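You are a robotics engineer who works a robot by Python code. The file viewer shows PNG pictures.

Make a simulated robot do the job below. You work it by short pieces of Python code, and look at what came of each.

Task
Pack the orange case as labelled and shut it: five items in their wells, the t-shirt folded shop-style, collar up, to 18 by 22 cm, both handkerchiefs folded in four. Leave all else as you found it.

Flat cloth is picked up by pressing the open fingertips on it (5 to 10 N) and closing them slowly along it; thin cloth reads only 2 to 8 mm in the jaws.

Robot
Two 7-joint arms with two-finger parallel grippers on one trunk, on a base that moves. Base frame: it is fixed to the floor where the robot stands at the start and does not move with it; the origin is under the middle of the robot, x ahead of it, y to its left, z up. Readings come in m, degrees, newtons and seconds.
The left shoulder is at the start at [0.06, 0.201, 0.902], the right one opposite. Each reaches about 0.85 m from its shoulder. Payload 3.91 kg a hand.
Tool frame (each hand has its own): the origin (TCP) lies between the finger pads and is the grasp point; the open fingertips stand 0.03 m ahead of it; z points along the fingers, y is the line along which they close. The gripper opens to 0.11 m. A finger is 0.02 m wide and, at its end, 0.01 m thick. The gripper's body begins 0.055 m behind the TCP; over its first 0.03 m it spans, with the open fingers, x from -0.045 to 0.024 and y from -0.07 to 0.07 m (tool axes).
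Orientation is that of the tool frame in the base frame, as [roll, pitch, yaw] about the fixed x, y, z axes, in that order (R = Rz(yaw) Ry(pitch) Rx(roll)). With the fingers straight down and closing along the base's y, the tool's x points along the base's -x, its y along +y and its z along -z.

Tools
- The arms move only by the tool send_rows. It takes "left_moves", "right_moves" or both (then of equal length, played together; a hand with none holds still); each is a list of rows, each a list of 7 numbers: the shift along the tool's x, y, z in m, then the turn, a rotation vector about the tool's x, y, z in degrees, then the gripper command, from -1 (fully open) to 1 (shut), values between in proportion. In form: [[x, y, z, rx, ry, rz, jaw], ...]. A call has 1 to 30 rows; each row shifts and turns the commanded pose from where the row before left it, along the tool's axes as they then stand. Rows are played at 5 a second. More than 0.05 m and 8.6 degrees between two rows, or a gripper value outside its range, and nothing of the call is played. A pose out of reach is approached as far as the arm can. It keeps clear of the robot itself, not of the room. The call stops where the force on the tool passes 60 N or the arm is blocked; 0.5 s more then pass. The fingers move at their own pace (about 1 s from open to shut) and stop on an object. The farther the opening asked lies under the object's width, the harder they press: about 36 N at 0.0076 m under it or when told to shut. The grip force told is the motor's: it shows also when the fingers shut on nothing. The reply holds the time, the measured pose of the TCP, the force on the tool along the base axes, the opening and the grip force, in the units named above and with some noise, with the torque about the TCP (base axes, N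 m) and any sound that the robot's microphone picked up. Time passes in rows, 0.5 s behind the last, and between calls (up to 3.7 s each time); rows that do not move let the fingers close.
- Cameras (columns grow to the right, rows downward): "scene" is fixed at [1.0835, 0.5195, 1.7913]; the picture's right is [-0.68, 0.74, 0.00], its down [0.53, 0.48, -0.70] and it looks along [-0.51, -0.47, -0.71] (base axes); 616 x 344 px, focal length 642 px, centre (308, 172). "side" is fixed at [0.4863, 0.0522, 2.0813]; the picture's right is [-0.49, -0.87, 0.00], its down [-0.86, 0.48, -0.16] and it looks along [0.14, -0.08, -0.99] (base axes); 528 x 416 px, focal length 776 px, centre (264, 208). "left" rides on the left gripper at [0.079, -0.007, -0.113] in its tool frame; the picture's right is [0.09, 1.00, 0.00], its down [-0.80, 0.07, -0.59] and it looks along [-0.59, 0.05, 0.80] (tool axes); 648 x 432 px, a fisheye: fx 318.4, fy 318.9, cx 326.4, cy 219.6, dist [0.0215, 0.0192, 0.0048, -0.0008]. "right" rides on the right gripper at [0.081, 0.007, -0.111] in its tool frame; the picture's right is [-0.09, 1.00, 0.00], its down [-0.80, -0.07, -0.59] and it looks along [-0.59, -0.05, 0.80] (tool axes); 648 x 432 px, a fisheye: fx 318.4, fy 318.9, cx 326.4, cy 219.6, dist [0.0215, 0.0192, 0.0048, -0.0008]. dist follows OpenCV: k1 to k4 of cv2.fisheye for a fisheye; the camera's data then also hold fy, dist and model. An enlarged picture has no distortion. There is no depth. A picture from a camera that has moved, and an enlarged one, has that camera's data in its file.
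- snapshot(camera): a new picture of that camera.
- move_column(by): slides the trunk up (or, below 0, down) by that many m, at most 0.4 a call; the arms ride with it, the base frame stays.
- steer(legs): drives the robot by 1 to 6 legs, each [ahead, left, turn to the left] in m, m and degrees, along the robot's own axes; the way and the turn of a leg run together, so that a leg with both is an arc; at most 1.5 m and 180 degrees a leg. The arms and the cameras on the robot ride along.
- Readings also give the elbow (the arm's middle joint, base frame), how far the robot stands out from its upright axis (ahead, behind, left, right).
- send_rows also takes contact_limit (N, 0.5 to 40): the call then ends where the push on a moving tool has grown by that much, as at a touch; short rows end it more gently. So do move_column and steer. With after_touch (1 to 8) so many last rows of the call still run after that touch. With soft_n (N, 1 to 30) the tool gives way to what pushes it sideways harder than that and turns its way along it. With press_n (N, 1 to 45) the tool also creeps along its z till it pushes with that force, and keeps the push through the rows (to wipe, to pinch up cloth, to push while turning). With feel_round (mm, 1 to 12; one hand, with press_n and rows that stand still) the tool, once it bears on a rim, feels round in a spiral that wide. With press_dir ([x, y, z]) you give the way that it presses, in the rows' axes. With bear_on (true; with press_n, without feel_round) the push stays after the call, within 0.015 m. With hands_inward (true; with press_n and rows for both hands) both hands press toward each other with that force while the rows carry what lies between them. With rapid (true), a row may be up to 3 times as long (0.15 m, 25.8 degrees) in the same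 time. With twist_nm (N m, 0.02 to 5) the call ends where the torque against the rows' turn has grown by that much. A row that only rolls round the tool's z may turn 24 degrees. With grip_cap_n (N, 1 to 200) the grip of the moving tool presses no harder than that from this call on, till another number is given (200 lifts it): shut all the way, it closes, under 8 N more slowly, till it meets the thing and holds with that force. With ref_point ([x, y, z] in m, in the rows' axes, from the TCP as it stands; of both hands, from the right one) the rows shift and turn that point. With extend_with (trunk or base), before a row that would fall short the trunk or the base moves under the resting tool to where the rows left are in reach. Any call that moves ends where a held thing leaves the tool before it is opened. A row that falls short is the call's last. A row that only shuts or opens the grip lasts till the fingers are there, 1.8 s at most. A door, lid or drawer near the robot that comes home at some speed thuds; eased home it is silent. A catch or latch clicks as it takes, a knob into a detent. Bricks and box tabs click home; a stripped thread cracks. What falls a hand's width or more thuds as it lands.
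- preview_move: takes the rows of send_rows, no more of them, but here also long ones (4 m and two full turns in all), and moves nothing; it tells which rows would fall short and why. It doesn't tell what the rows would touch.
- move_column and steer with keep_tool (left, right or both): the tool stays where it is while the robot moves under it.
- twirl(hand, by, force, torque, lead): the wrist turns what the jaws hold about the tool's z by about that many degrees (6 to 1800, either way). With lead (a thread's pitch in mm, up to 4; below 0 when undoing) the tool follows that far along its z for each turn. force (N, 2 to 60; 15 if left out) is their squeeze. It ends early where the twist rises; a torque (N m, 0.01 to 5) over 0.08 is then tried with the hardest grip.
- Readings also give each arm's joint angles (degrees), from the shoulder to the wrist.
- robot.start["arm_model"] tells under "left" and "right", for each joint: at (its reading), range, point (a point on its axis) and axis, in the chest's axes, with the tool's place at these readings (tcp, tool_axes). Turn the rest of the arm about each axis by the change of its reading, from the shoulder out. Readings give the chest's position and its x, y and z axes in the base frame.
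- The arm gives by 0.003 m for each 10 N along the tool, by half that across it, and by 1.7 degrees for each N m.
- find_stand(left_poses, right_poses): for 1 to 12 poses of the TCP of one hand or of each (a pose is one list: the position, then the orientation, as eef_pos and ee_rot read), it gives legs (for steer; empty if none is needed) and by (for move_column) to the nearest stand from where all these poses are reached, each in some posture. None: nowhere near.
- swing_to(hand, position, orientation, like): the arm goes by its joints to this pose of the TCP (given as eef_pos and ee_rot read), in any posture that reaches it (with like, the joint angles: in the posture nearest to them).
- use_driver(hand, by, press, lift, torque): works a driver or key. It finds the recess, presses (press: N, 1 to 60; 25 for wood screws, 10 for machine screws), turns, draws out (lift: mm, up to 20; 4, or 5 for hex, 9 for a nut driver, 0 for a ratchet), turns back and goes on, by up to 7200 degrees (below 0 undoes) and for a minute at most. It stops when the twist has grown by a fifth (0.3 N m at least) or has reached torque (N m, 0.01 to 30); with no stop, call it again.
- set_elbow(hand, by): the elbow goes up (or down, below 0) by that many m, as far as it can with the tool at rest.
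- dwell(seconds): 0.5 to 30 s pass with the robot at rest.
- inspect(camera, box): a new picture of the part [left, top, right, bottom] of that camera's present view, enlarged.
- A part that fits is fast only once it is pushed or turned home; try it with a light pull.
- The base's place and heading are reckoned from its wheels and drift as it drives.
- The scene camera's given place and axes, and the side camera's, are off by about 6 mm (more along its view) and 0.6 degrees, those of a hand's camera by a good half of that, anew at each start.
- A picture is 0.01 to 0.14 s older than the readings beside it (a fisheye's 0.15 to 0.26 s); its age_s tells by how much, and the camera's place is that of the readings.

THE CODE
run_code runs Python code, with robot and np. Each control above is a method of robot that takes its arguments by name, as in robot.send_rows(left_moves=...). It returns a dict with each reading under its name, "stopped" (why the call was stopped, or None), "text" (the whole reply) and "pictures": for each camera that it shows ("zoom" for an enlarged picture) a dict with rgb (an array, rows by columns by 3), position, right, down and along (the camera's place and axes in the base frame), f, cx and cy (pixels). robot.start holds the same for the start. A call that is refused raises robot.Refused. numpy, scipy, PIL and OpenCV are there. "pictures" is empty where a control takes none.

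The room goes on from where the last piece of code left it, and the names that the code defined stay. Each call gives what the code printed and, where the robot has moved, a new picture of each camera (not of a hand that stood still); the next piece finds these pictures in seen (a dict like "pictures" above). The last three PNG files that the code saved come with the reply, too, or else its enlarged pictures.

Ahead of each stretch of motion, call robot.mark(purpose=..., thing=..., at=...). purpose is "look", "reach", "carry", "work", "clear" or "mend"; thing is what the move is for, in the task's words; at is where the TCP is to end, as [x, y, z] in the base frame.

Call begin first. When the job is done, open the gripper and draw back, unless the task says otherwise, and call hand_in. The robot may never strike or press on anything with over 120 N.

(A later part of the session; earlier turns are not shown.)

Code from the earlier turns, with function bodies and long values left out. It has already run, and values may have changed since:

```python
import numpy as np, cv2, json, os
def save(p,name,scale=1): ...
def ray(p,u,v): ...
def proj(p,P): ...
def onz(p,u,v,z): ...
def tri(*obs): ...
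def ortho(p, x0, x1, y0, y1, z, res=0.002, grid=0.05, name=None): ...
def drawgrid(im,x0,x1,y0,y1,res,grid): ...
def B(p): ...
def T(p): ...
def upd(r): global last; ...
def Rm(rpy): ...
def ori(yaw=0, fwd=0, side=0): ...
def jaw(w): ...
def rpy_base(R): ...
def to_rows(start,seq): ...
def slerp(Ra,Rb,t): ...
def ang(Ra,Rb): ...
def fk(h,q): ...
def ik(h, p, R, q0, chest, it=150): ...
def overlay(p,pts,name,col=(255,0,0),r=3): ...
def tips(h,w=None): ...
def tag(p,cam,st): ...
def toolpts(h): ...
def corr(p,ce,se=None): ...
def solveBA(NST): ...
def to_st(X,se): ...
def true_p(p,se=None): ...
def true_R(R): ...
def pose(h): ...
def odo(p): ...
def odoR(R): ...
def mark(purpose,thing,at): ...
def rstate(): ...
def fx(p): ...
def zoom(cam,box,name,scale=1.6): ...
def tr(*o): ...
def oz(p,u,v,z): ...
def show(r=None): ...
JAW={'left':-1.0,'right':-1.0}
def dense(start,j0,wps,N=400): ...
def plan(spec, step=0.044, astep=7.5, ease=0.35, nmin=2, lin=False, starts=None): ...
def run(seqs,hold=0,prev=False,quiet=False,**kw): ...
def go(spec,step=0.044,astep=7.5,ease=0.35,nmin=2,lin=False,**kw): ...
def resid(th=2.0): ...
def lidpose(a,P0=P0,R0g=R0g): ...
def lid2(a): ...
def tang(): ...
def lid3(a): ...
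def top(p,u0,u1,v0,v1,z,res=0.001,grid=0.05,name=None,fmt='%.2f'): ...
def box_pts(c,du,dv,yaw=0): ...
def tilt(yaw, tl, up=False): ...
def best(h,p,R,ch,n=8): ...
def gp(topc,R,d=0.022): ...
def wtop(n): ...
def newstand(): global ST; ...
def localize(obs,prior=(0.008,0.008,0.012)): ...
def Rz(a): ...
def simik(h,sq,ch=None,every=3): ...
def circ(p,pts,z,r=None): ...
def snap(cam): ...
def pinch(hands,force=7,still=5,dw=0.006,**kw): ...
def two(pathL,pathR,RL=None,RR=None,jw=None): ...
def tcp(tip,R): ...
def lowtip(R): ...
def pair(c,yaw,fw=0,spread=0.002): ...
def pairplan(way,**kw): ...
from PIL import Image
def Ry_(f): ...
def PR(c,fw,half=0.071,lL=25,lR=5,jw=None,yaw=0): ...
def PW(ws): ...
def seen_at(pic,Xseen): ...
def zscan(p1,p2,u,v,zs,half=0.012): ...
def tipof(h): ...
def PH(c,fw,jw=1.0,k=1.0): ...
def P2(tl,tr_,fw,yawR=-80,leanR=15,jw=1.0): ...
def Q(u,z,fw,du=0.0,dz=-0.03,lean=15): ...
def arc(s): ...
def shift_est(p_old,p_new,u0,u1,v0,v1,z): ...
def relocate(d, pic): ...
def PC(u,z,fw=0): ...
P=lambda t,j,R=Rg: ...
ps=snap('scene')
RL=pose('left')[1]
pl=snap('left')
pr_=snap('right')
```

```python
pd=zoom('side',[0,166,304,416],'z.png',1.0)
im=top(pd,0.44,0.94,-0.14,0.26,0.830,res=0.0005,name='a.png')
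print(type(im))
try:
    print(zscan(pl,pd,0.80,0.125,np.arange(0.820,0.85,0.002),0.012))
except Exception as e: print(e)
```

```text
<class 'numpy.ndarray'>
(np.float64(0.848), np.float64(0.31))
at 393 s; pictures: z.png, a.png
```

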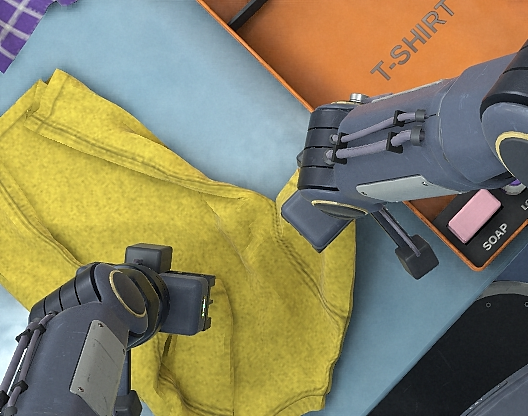

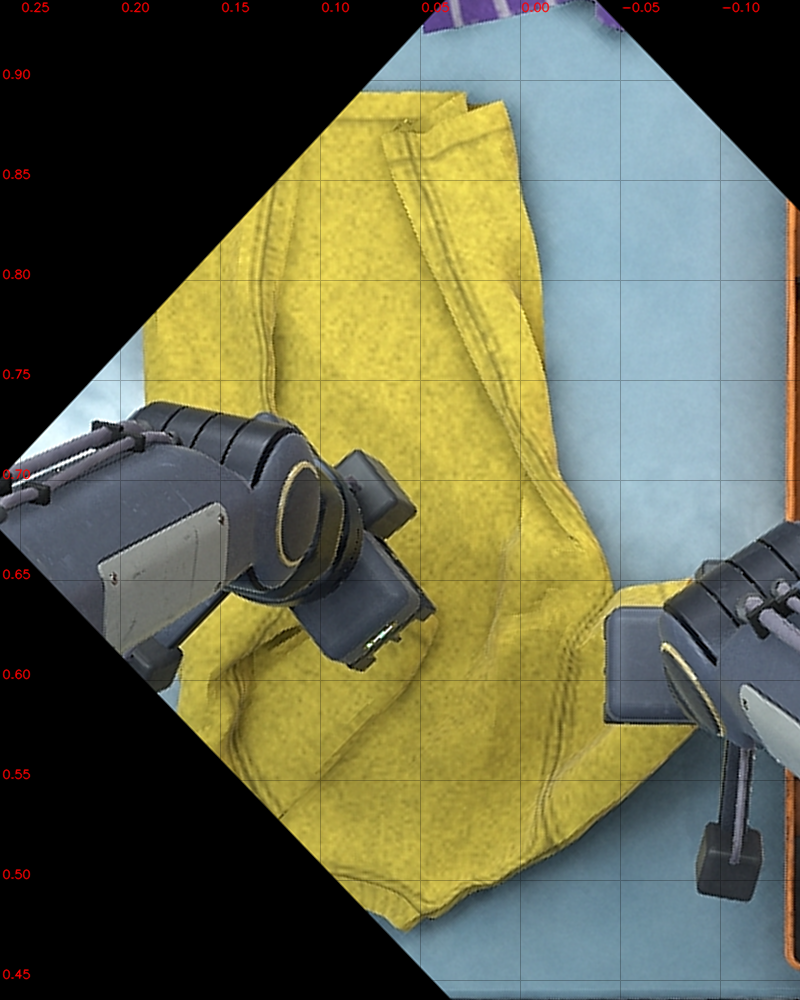

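```python
R0=pose('left')[1]; t0=tipof('left')
Rf=ori(0,8,0)
P=lambda t,j,R:(tcp(np.array(t,float),R),R,j)
mark('clear','t-shirt',tcp(t0+[0,0,0.03],R0))
r=go({'left':[P(t0+[0,0,0.001],jaw(0.022),R0),P(t0+[0,0,0.002],jaw(0.022),R0)]},quiet=True)
mark('reach','t-shirt: left flap edge',tcp(np.array([0.785,0.127,0.828]),Rf))
sp={'left':[P(t0+[0.004,0.004,0.03],jaw(0.026),R0),P([0.775,0.125,0.862],jaw(0.028),Rf),P([0.785,0.127,0.8285],jaw(0.028),Rf)]}
pr=go(sp,prev=True); print(pr['text'][:200] if isinstance(pr,dict) else pr)
r=go(sp)
print(tipof('left'))
pl=snap('left')
Image.fromarray(pl['rgb']).resize((1296,864),Image.LANCZOS).save('a.png')
```

```text
6 rows; every row is in reach
every row is in reach
  | left joints allow a turn about the tool's z of: [160.0, -260.0]
left p [0.7815 0.1324 0.857 ] z [ 0.136 -0.169 -0.976] y [0.794 0.608 0.005] w 0.0269 gf 0.0 F [-0.1 -0.1  0.5] el [0.56 0.22 1.3 ] q [-11.5, 65.1, -13.2, 79.8, 2.0, 28.9, -49.4]
right p [ 0.5883 -0.0991  0.9198] z [-0.     0.105 -0.995] y [-0.005  0.995  0.105] w 0.0018 gf 26.9 F [-0.2 -0.  -0.5] el [ 0.48 -0.22  1.4 ] q [-11.4, 41.2, -4.6, 120.0, -28.6, 23.3, 34.6]
robot [0.2073 0.0261 1.1478 0.1621] t 395.2 [-0.591, -0.001]
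[0.7855 0.1274 0.8277]
at 395 s; pictures: scene, left, side, a.png
```

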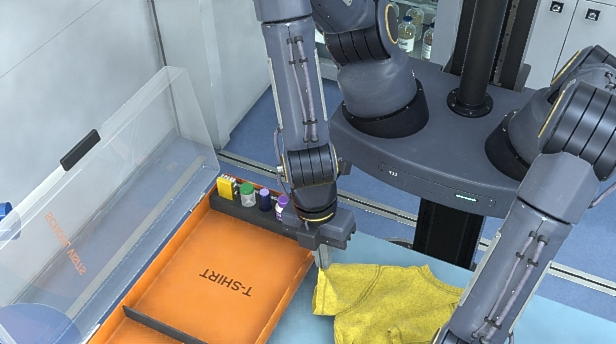

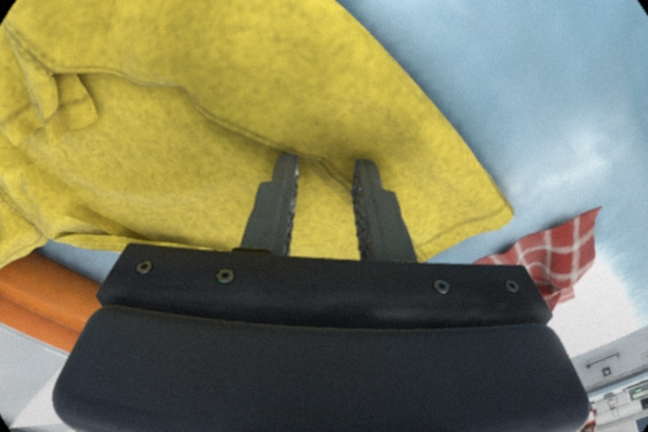

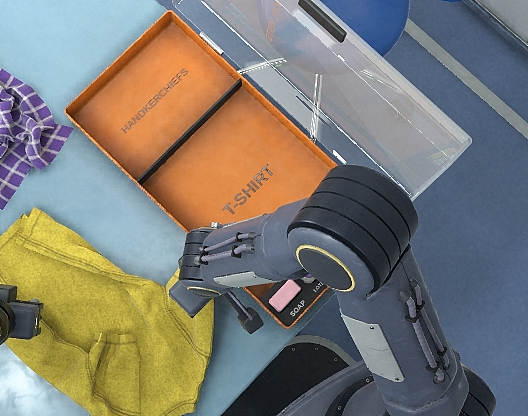

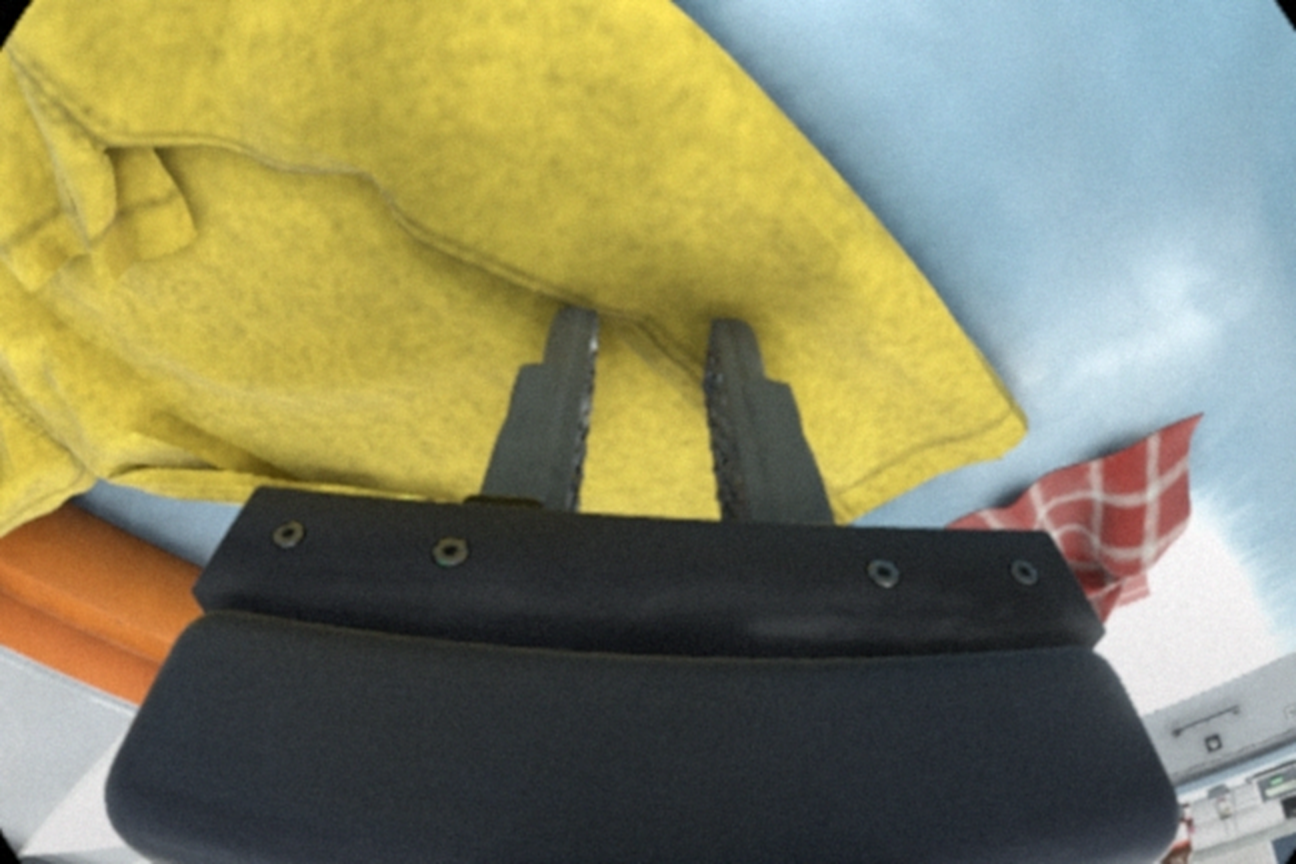

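```python
print(np.round(Rf,3)); print(np.round(ori(0,8,0),3)); print(np.round(R0,3)); print(np.round(pose('left')[1],3))
import dis
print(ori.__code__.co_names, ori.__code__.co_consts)
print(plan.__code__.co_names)
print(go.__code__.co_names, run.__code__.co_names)
```

```text
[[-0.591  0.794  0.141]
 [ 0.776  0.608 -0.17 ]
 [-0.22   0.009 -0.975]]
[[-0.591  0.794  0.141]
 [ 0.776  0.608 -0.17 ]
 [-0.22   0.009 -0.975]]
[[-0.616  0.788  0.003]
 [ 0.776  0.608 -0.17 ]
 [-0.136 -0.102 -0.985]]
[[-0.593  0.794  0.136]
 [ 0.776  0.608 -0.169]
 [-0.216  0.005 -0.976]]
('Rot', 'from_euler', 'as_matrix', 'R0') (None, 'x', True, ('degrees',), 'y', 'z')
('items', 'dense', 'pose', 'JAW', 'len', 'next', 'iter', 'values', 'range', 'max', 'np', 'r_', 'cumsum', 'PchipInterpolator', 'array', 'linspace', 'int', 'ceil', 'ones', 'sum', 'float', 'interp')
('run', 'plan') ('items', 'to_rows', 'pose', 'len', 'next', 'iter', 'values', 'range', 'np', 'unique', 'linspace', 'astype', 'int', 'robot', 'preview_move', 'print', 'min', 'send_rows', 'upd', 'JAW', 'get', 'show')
at 395 s; pictures: none, as the robot has not moved
```

```python
R0=np.diag([-1.,1.,-1.])
print(np.round(ori(0,8,0),3))
import types
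def names(co):
    s=set(co.co_names)
    for c in co.co_consts:
        if isinstance(c,types.CodeType): s|=names(c)
    return s
g=dict(globals())
deps={}
for n,f in g.items():
    if isinstance(f,types.FunctionType) and f.__globals__ is globals():
        for m in names(f.__code__):
            if m in g and not isinstance(g[m],(types.FunctionType,types.ModuleType,type)):
                deps.setdefault(m,[]).append(n)
for k,v in deps.items(): print(k,type(g[k]).__name__,v[:8])
print([n for n,f in g.items() if isinstance(f,types.FunctionType)])
```

```text
[[-0.99   0.     0.139]
 [ 0.     1.     0.   ]
 [-0.139  0.    -0.99 ]]
ST int ['zoom', 'rstate', 'true_p', 'true_R', 'odo', 'odoR', 'newstand', 'localize']
RT ndarray ['B', 'T', 'pose', 'rpy_base', 'toolpts', 'odoR', 'top']
last dict ['upd', 'pose', 'rstate', 'show', 'tips', 'tang', 'simik']
R0 ndarray ['ori']
AM dict ['fk', 'ik', 'best']
TH float64 ['rstate']
SE list ['rstate', 'true_p', 'true_R', 'odo', 'odoR', 'fx', 'newstand', 'localize']
robot Robot ['mark', '_zoom', 'run', 'snap', 'pinch']
x float ['solveBA', 'localize', 'circ']
OB dict ['solveBA', 'resid']
FLAT list ['solveBA']
CAMS list ['solveBA']
TOOLOB list ['solveBA']
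CC ndarray ['true_p']
CE dict ['fx', 'localize']
JAW dict ['plan', 'run', 'pinch']
LM dict ['resid']
HINGE ndarray ['lidpose', 'tang', 'lid3']
P1g ndarray ['lid2']
R1g ndarray ['lid2']
P2g ndarray ['tang']
A2 float ['tang']
G3 ndarray ['lid3']
R3g ndarray ['lid3']
rng Generator ['best']
HT dict ['wtop']
WELL dict ['wtop']
tr_ ndarray ['pair']
RL0_ ndarray ['pair']
mid0 ndarray ['pair']
tl ndarray ['pair']
RR0_ ndarray ['pair']
dL ndarray ['PH']
vl float ['Q']
vr float ['Q']
cv float ['arc']
U float ['arc']
['save', 'ray', 'proj', 'onz', 'tri', 'ortho', 'drawgrid', 'zoom', 'B', 'T', 'P', 'upd', 'Rm', 'pose', 'ori', 'jaw', 'rpy_base', 'to_rows', 'slerp', 'ang', 'fk', 'ik', 'rstate', 'show', 'mark', 'tr', 'overlay', 'tips', 'least_squares', 'tag', 'toolpts', 'PR', 'corr', 'solveBA', 'to_st', 'true_p', 'true_R', 'odo', 'odoR', 'fx', '_zoom', 'oz', 'dense', 'plan', 'run', 'go', 'resid', 'lidpose', 'lid2', 'tang', 'lid3', 'top', 'box_pts', 'tilt', 'best', 'gp', 'P2', 'wtop', 'newstand', 'localize', 'Rz', 'simik', 'circ', 'snap', 'pinch', 'two', 'tcp', 'lowtip', 'pair', 'pairplan', 'f', 'Ry_', 'PW', 'seen_at', 'zscan', 'tipof', 'PH', 'Q', 'arc', 'shift_est', 'relocate', 'PC', 'names']
at 395 s; pictures: none, as the robot has not moved
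```

```python
Rf=ori(-8,8,-3)
mark('reach','t-shirt: left flap edge',tcp(np.array([0.785,0.127,0.828]),Rf))
Ra=pose('left')[1]
Rmid=slerp(Ra,Rf,0.5)
sp={'left':[P([0.785,0.127,0.833],jaw(0.028),Rmid),P([0.785,0.127,0.8275],jaw(0.028),Rf)]}
r=go(sp,quiet=True)
pl=snap('left')
Image.fromarray(pl['rgb']).resize((1296,864),Image.LANCZOS).save('a.png')
ws=[P([0.785,0.127,0.8275],jaw(w),Rf) for w in (0.022,0.016,0.010,0.004)]+[P([0.785,0.127,0.8275],1.0,Rf)]*3
r=run({'left':ws})
print(tipof('left'))
pl=snap('left')
Image.fromarray(pl['rgb']).resize((1296,864),Image.LANCZOS).save('b.png')
```

```text
| left joints allow a turn about the tool's z of: [210.0, -210.0]
left p [0.7806 0.1279 0.8565] z [ 0.137 -0.049 -0.989] y [ 0.142  0.989 -0.029] w 0.0021 gf 36.2 F [-0.4  0.   0.4] el [0.55 0.14 1.3 ] q [-24.7, 69.8, -29.7, 79.1, 17.9, 31.2, -10.3]
right p [ 0.5884 -0.0994  0.9197] z [-0.     0.105 -0.995] y [-0.005  0.995  0.105] w 0.0018 gf 27.1 F [-0.2  0.2 -0.6] el [ 0.48 -0.22  1.4 ] q [-11.4, 41.1, -4.5, 119.9, -28.6, 23.5, 34.5]
robot [0.2073 0.0258 1.1471 0.1621] t 400.0 [-0.591, -0.001]
[0.7847 0.1264 0.8268]
at 400 s; pictures: scene, left, side, a.png, b.png
```

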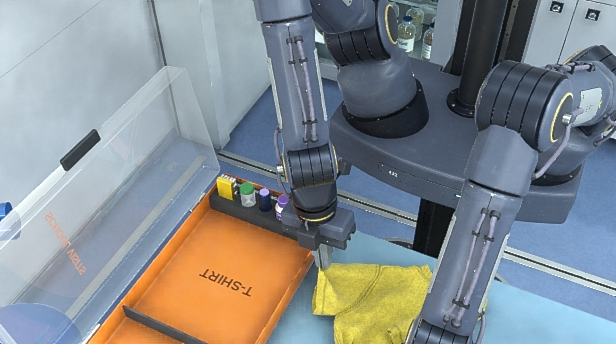

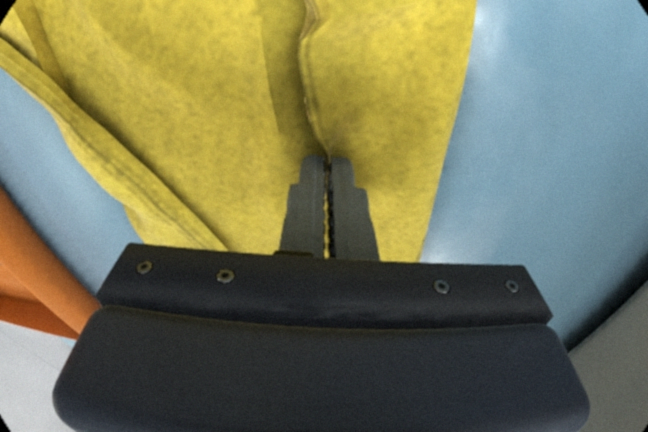

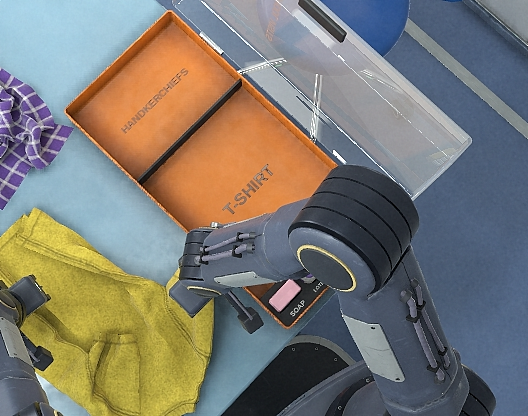

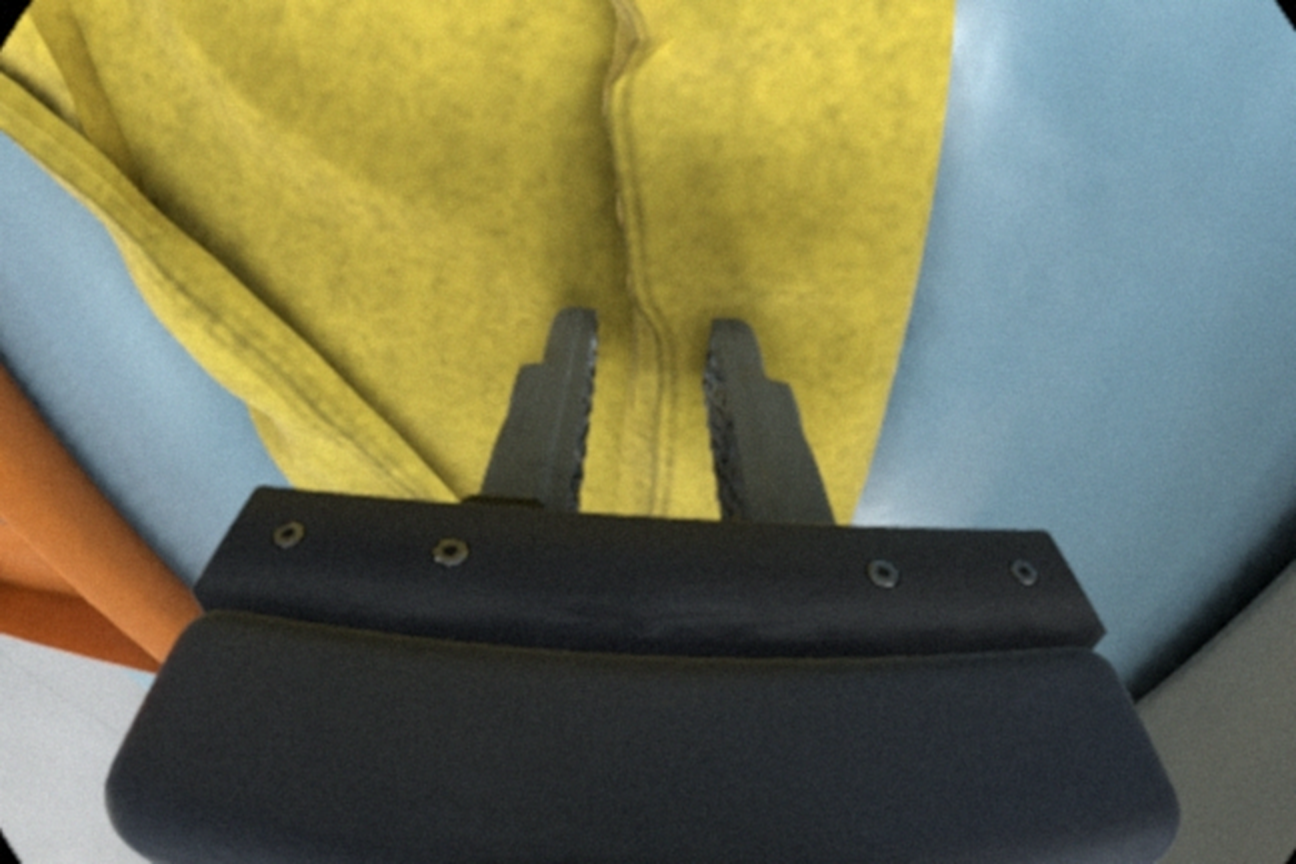

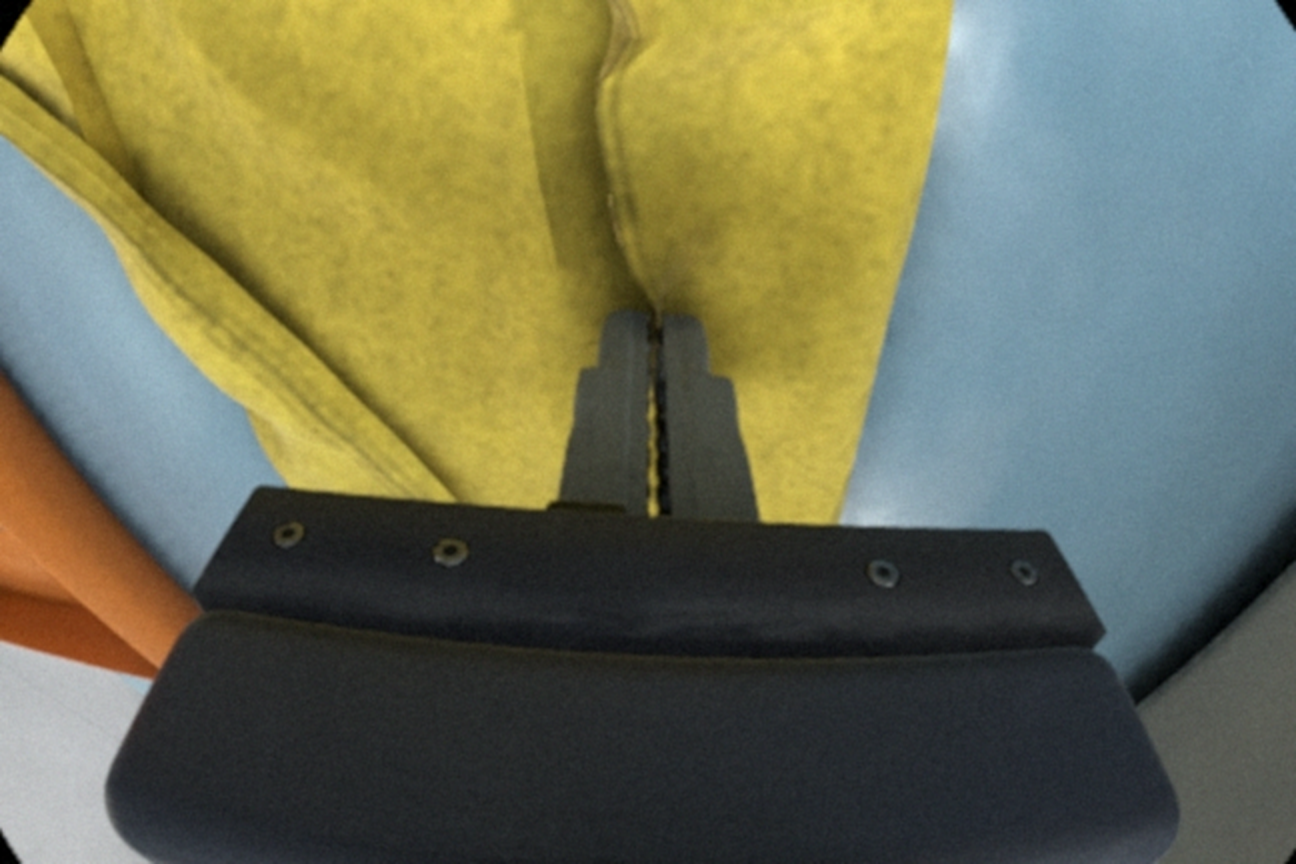

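```python
mark('work','t-shirt: widen the left flap',tcp(np.array([0.784,0.103,0.832]),Rf))
r=go({'left':[P([0.785,0.120,0.838],1.0,Rf),P([0.784,0.103,0.833],1.0,Rf)]},step=0.01)
pl=snap('left')
top(pl,0.44,0.94,-0.14,0.26,0.828,res=0.0005,name='c.png')
pd=zoom('side',[0,166,304,416],'z.png',1.0)
top(pd,0.44,0.94,-0.14,0.26,0.830,res=0.0005,name='a.png')
```

```text
| left joints allow a turn about the tool's z of: [210.0, -210.0]
left p [0.7794 0.1046 0.8625] z [ 0.142 -0.055 -0.988] y [ 0.133  0.99  -0.036] w 0.0021 gf 36.2 F [-0.2  0.2 -0.2] el [0.55 0.13 1.3 ] q [-27.4, 70.3, -29.9, 78.6, 18.3, 31.9, -7.4]
right p [ 0.5884 -0.0994  0.9197] z [-0.     0.105 -0.995] y [-0.005  0.995  0.105] w 0.0018 gf 26.9 F [-0.1  0.1 -0.5] el [ 0.48 -0.22  1.4 ] q [-11.4, 41.1, -4.5, 119.9, -28.6, 23.5, 34.5]
robot [0.2072 0.0257 1.1471 0.1621] t 401.4 [-0.591, -0.001]
at 401 s; pictures: scene, left, side, c.png, z.png, a.png
```

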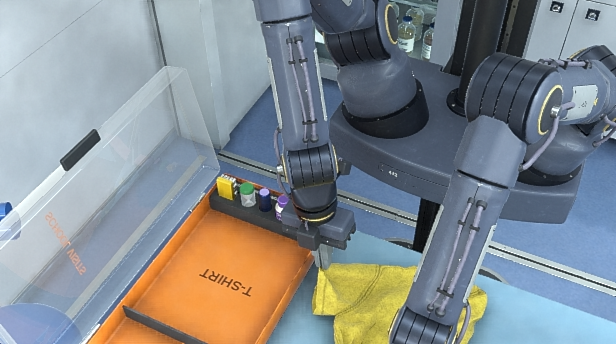

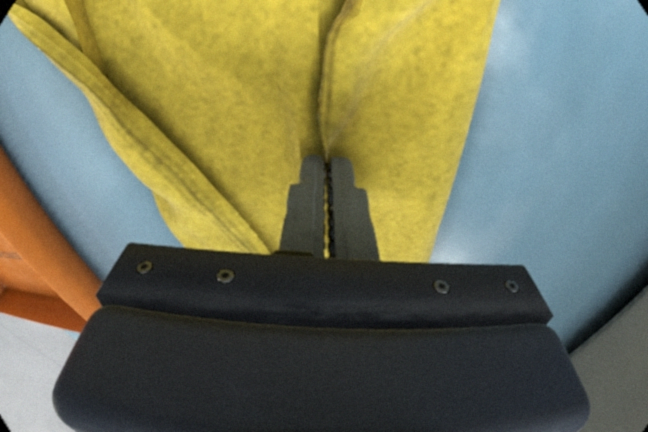

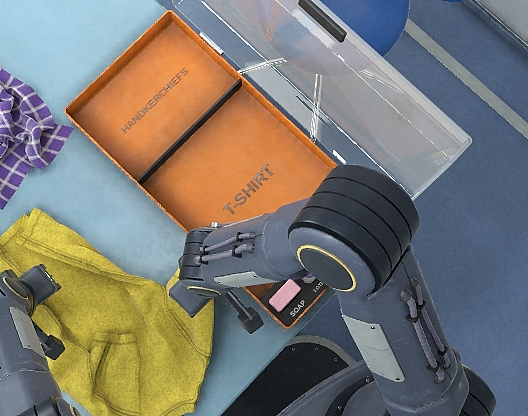

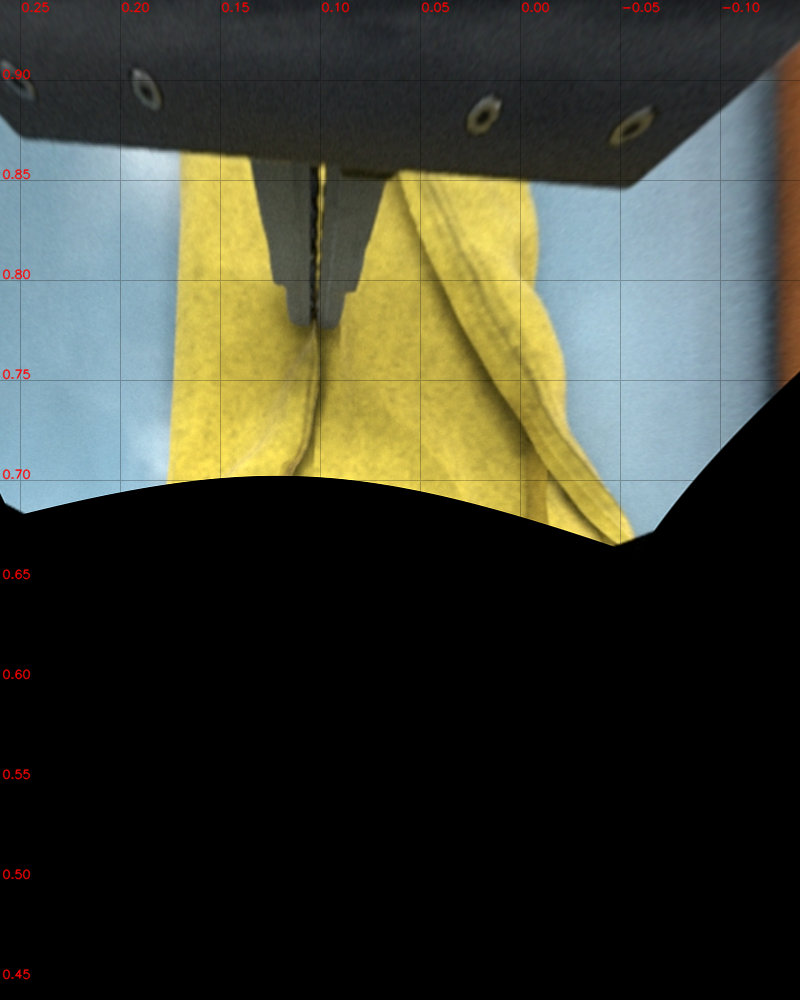

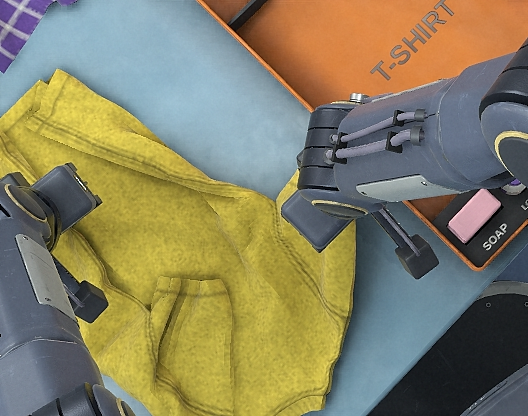

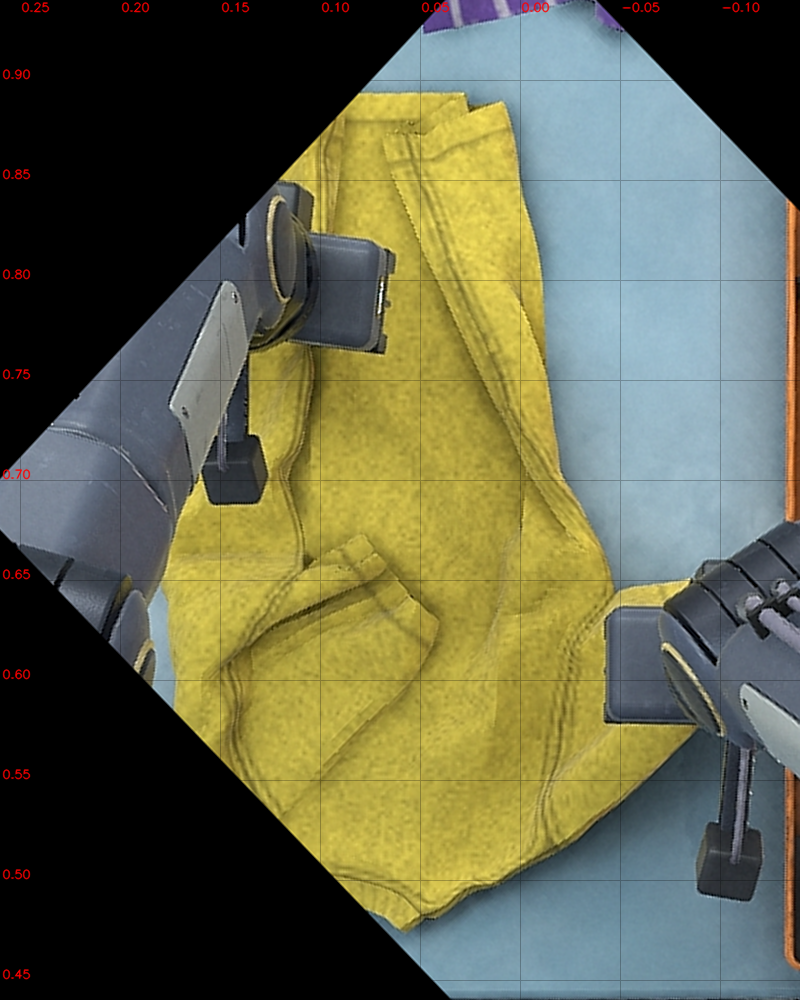

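```python
Ra=pose('left')[1]; ta=tipof('left')
RLw=ori(-90,0,-22)
mark('clear','t-shirt',tcp(np.array([0.58,0.30,0.93]),RLw))
r=go({'left':[P(ta,jaw(0.018),Ra),P(ta+[0,0,0.001],jaw(0.018),Ra)]},quiet=True)
sp={'left':[P(ta+[0,0.001,0.035],jaw(0.02),Ra),P([0.70,0.22,0.92],jaw(0.04),slerp(Ra,RLw,0.5)),P([0.58,0.31,0.93],jaw(0.04),RLw)]}
pr=go(sp,prev=True)
if 'every row' in pr['text']:
    r=go(sp,quiet=True)
pd=zoom('side',[0,166,304,416],'z.png',1.0)
top(pd,0.44,0.94,-0.14,0.26,0.830,res=0.0005,name='a.png')
pl=snap('left')
top(pl,0.44,0.94,-0.14,0.26,0.830,res=0.0005,name='c.png')
Rb=pose('right')[1]
Re=ori(0,0,0)
spR={'right':[P([0.589,-0.045,0.928],1.0,Rb),P([0.592,0.025,0.942],1.0,Rb),P([0.596,0.095,0.915],1.0,slerp(Rb,Re,0.5)),P([0.599,0.14,0.872],1.0,Re),P([0.600,0.158,0.842],1.0,Re)]}
pr=go(spR,step=0.03,prev=True)
```

```text
14 rows; every row is in reach
12 rows; every row is in reach
at 406 s; pictures: scene, left, side, z.png, a.png, c.png
```

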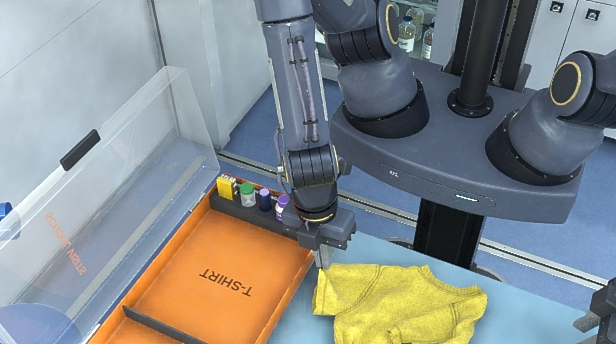

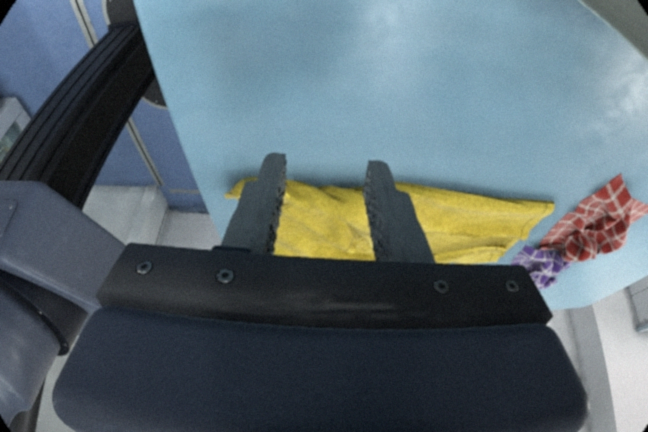

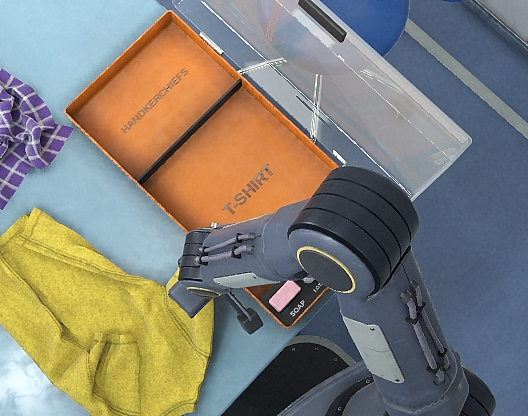

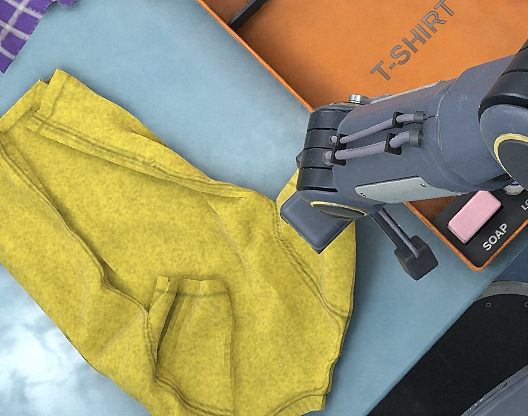

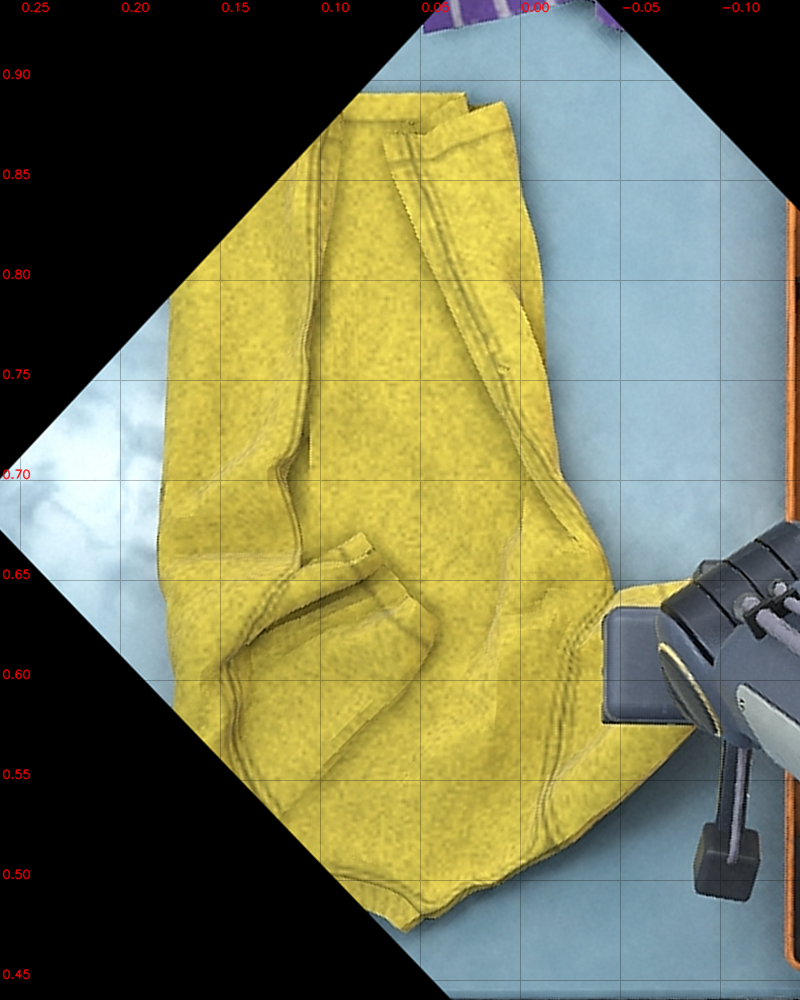

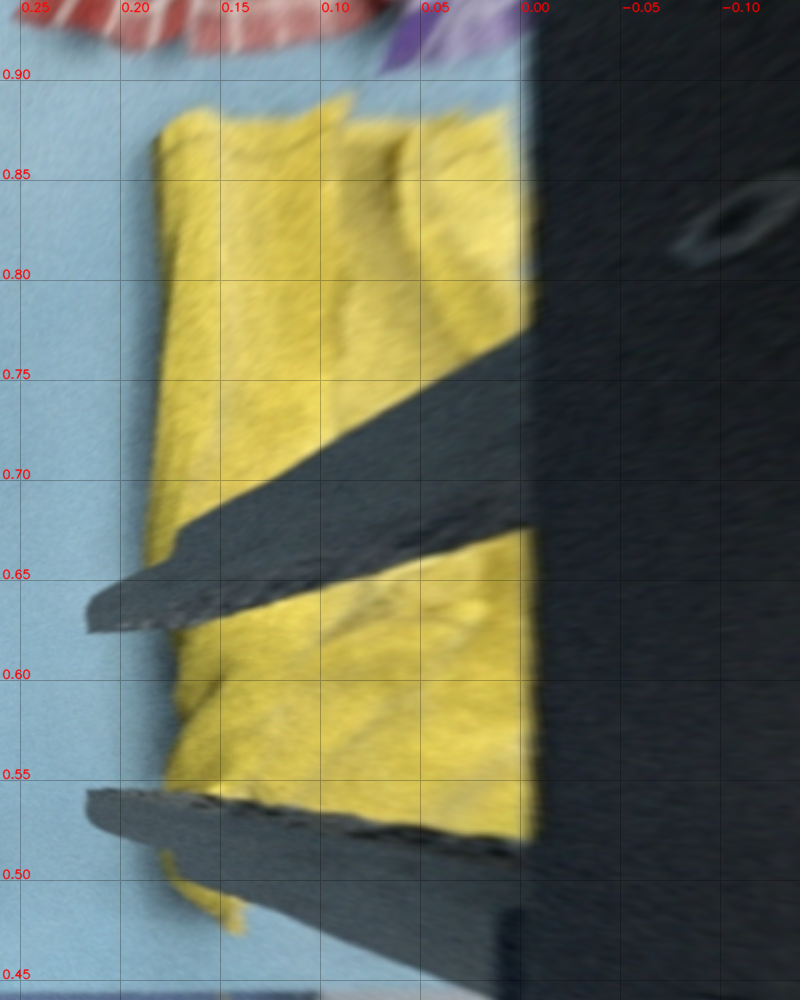

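```python
mark('work','t-shirt: fold the right side in',tcp(np.array([0.600,0.158,0.842]),Re))
r=go(spR,step=0.03)
pd=zoom('side',[0,166,304,416],'z.png',1.0)
top(pd,0.44,0.94,-0.14,0.26,0.830,res=0.0005,name='a.png')
pr_=snap('right')
top(pr_,0.44,0.94,-0.14,0.26,0.830,res=0.0005,name='c.png')
```

```text
| right joints allow a turn about the tool's z of: [170.0, -260.0]
left p [0.5798 0.323  0.9579] z [-0.    -0.373 -0.928] y [ 1.    -0.001  0.   ] w 0.0392 gf 0.0 F [ 0.3 -0.6 -0.1] el [0.4 0.4 1.4] q [29.3, 27.1, 3.1, 113.5, 0.3, 40.3, -116.9]
right p [0.6009 0.1581 0.8727] z [ 0.002  0.007 -1.   ] y [-0.001  1.     0.007] w 0.0018 gf 27.1 F [ 0.5 -0.1 -0.1] el [ 0.5  -0.01  1.32] q [-41.8, 70.9, -1.7, 86.4, -21.9, 37.7, 60.2]
robot [0.2067 0.0278 1.147  0.1621] t 408.9 [-0.591, -0.001]
at 409 s; pictures: scene, right, side, z.png, a.png, c.png
```

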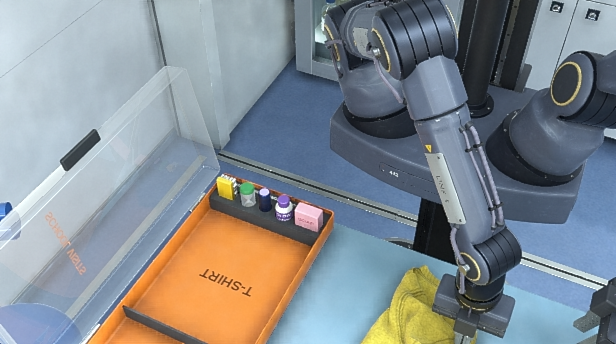

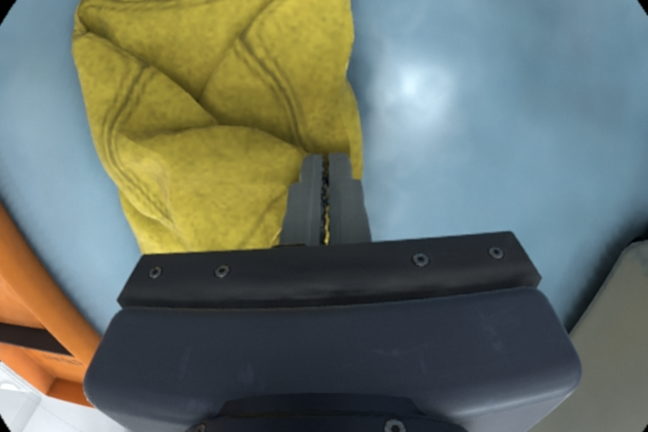

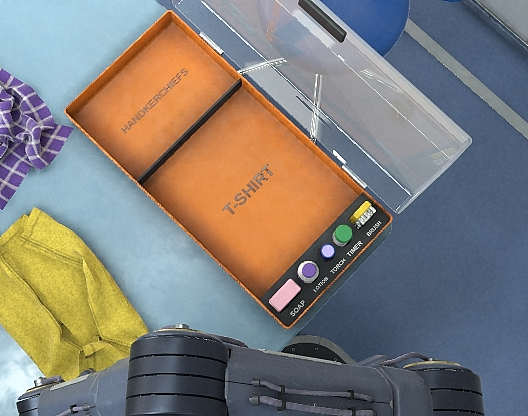

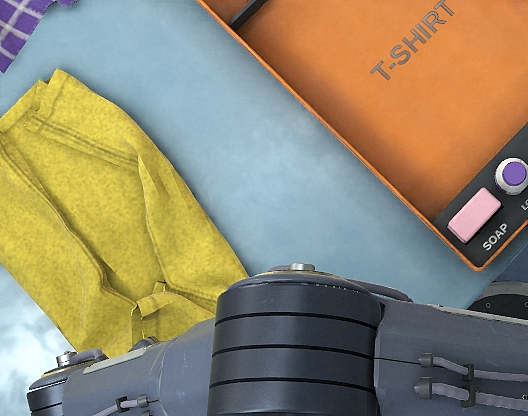

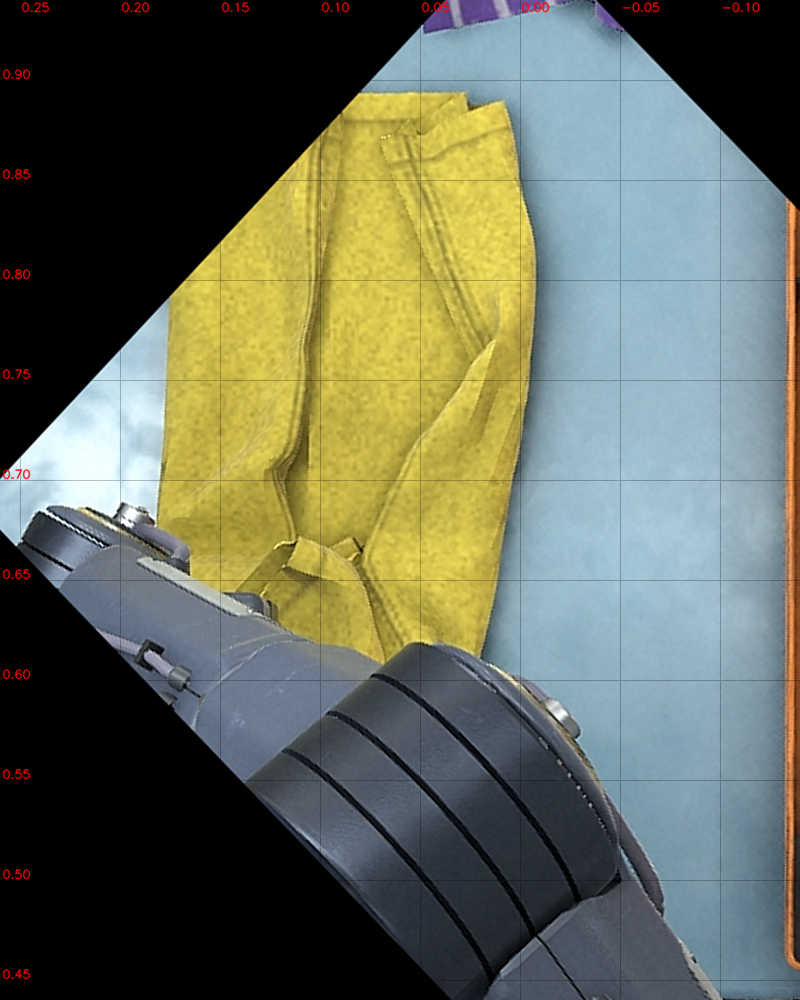

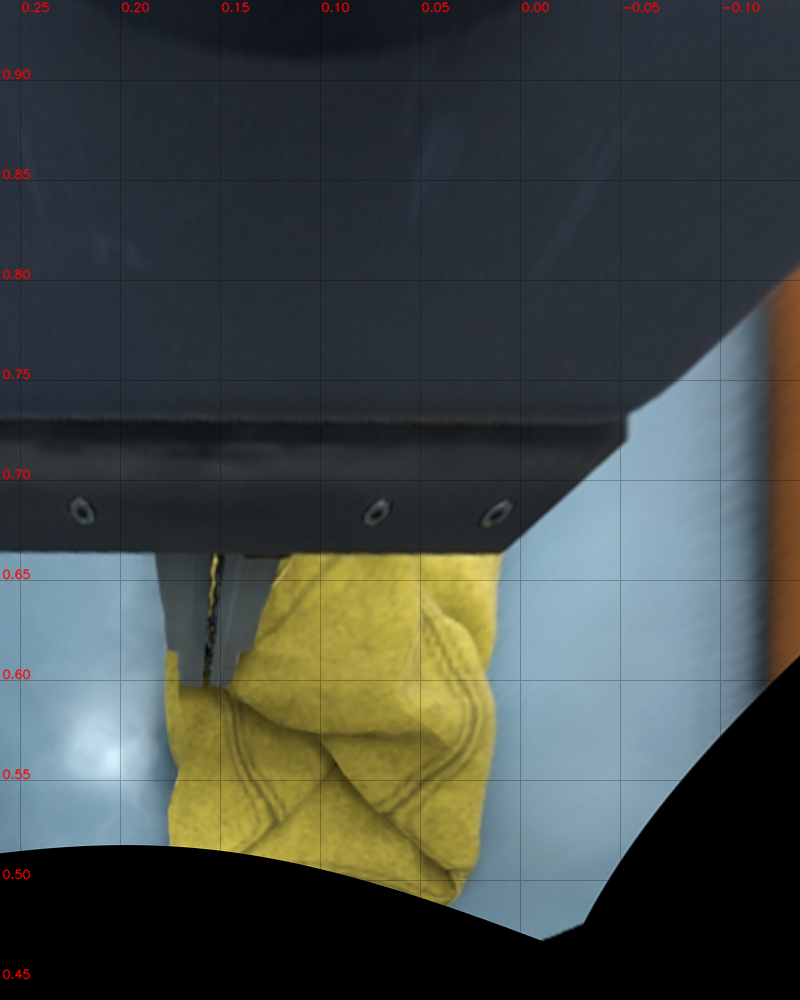

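```python
mark('work','t-shirt: fold the right side in',tcp(np.array([0.586,0.165,0.838]),Re))
r=go({'right':[P([0.586,0.165,0.839],1.0,Re)]},step=0.008,quiet=True)
pd=zoom('side',[0,166,304,416],'z.png',1.0)
top(pd,0.44,0.94,-0.14,0.26,0.830,res=0.0005,name='a.png')
pr_=snap('right'); pl=snap('left')
top(pr_,0.44,0.94,-0.14,0.26,0.830,res=0.0005,name='c.png')
pz=zoom('left',[200,150,620,300],'b.png',2.5)
```

```text
at 410 s; pictures: scene, right, side, a.png, c.png, b.png
```

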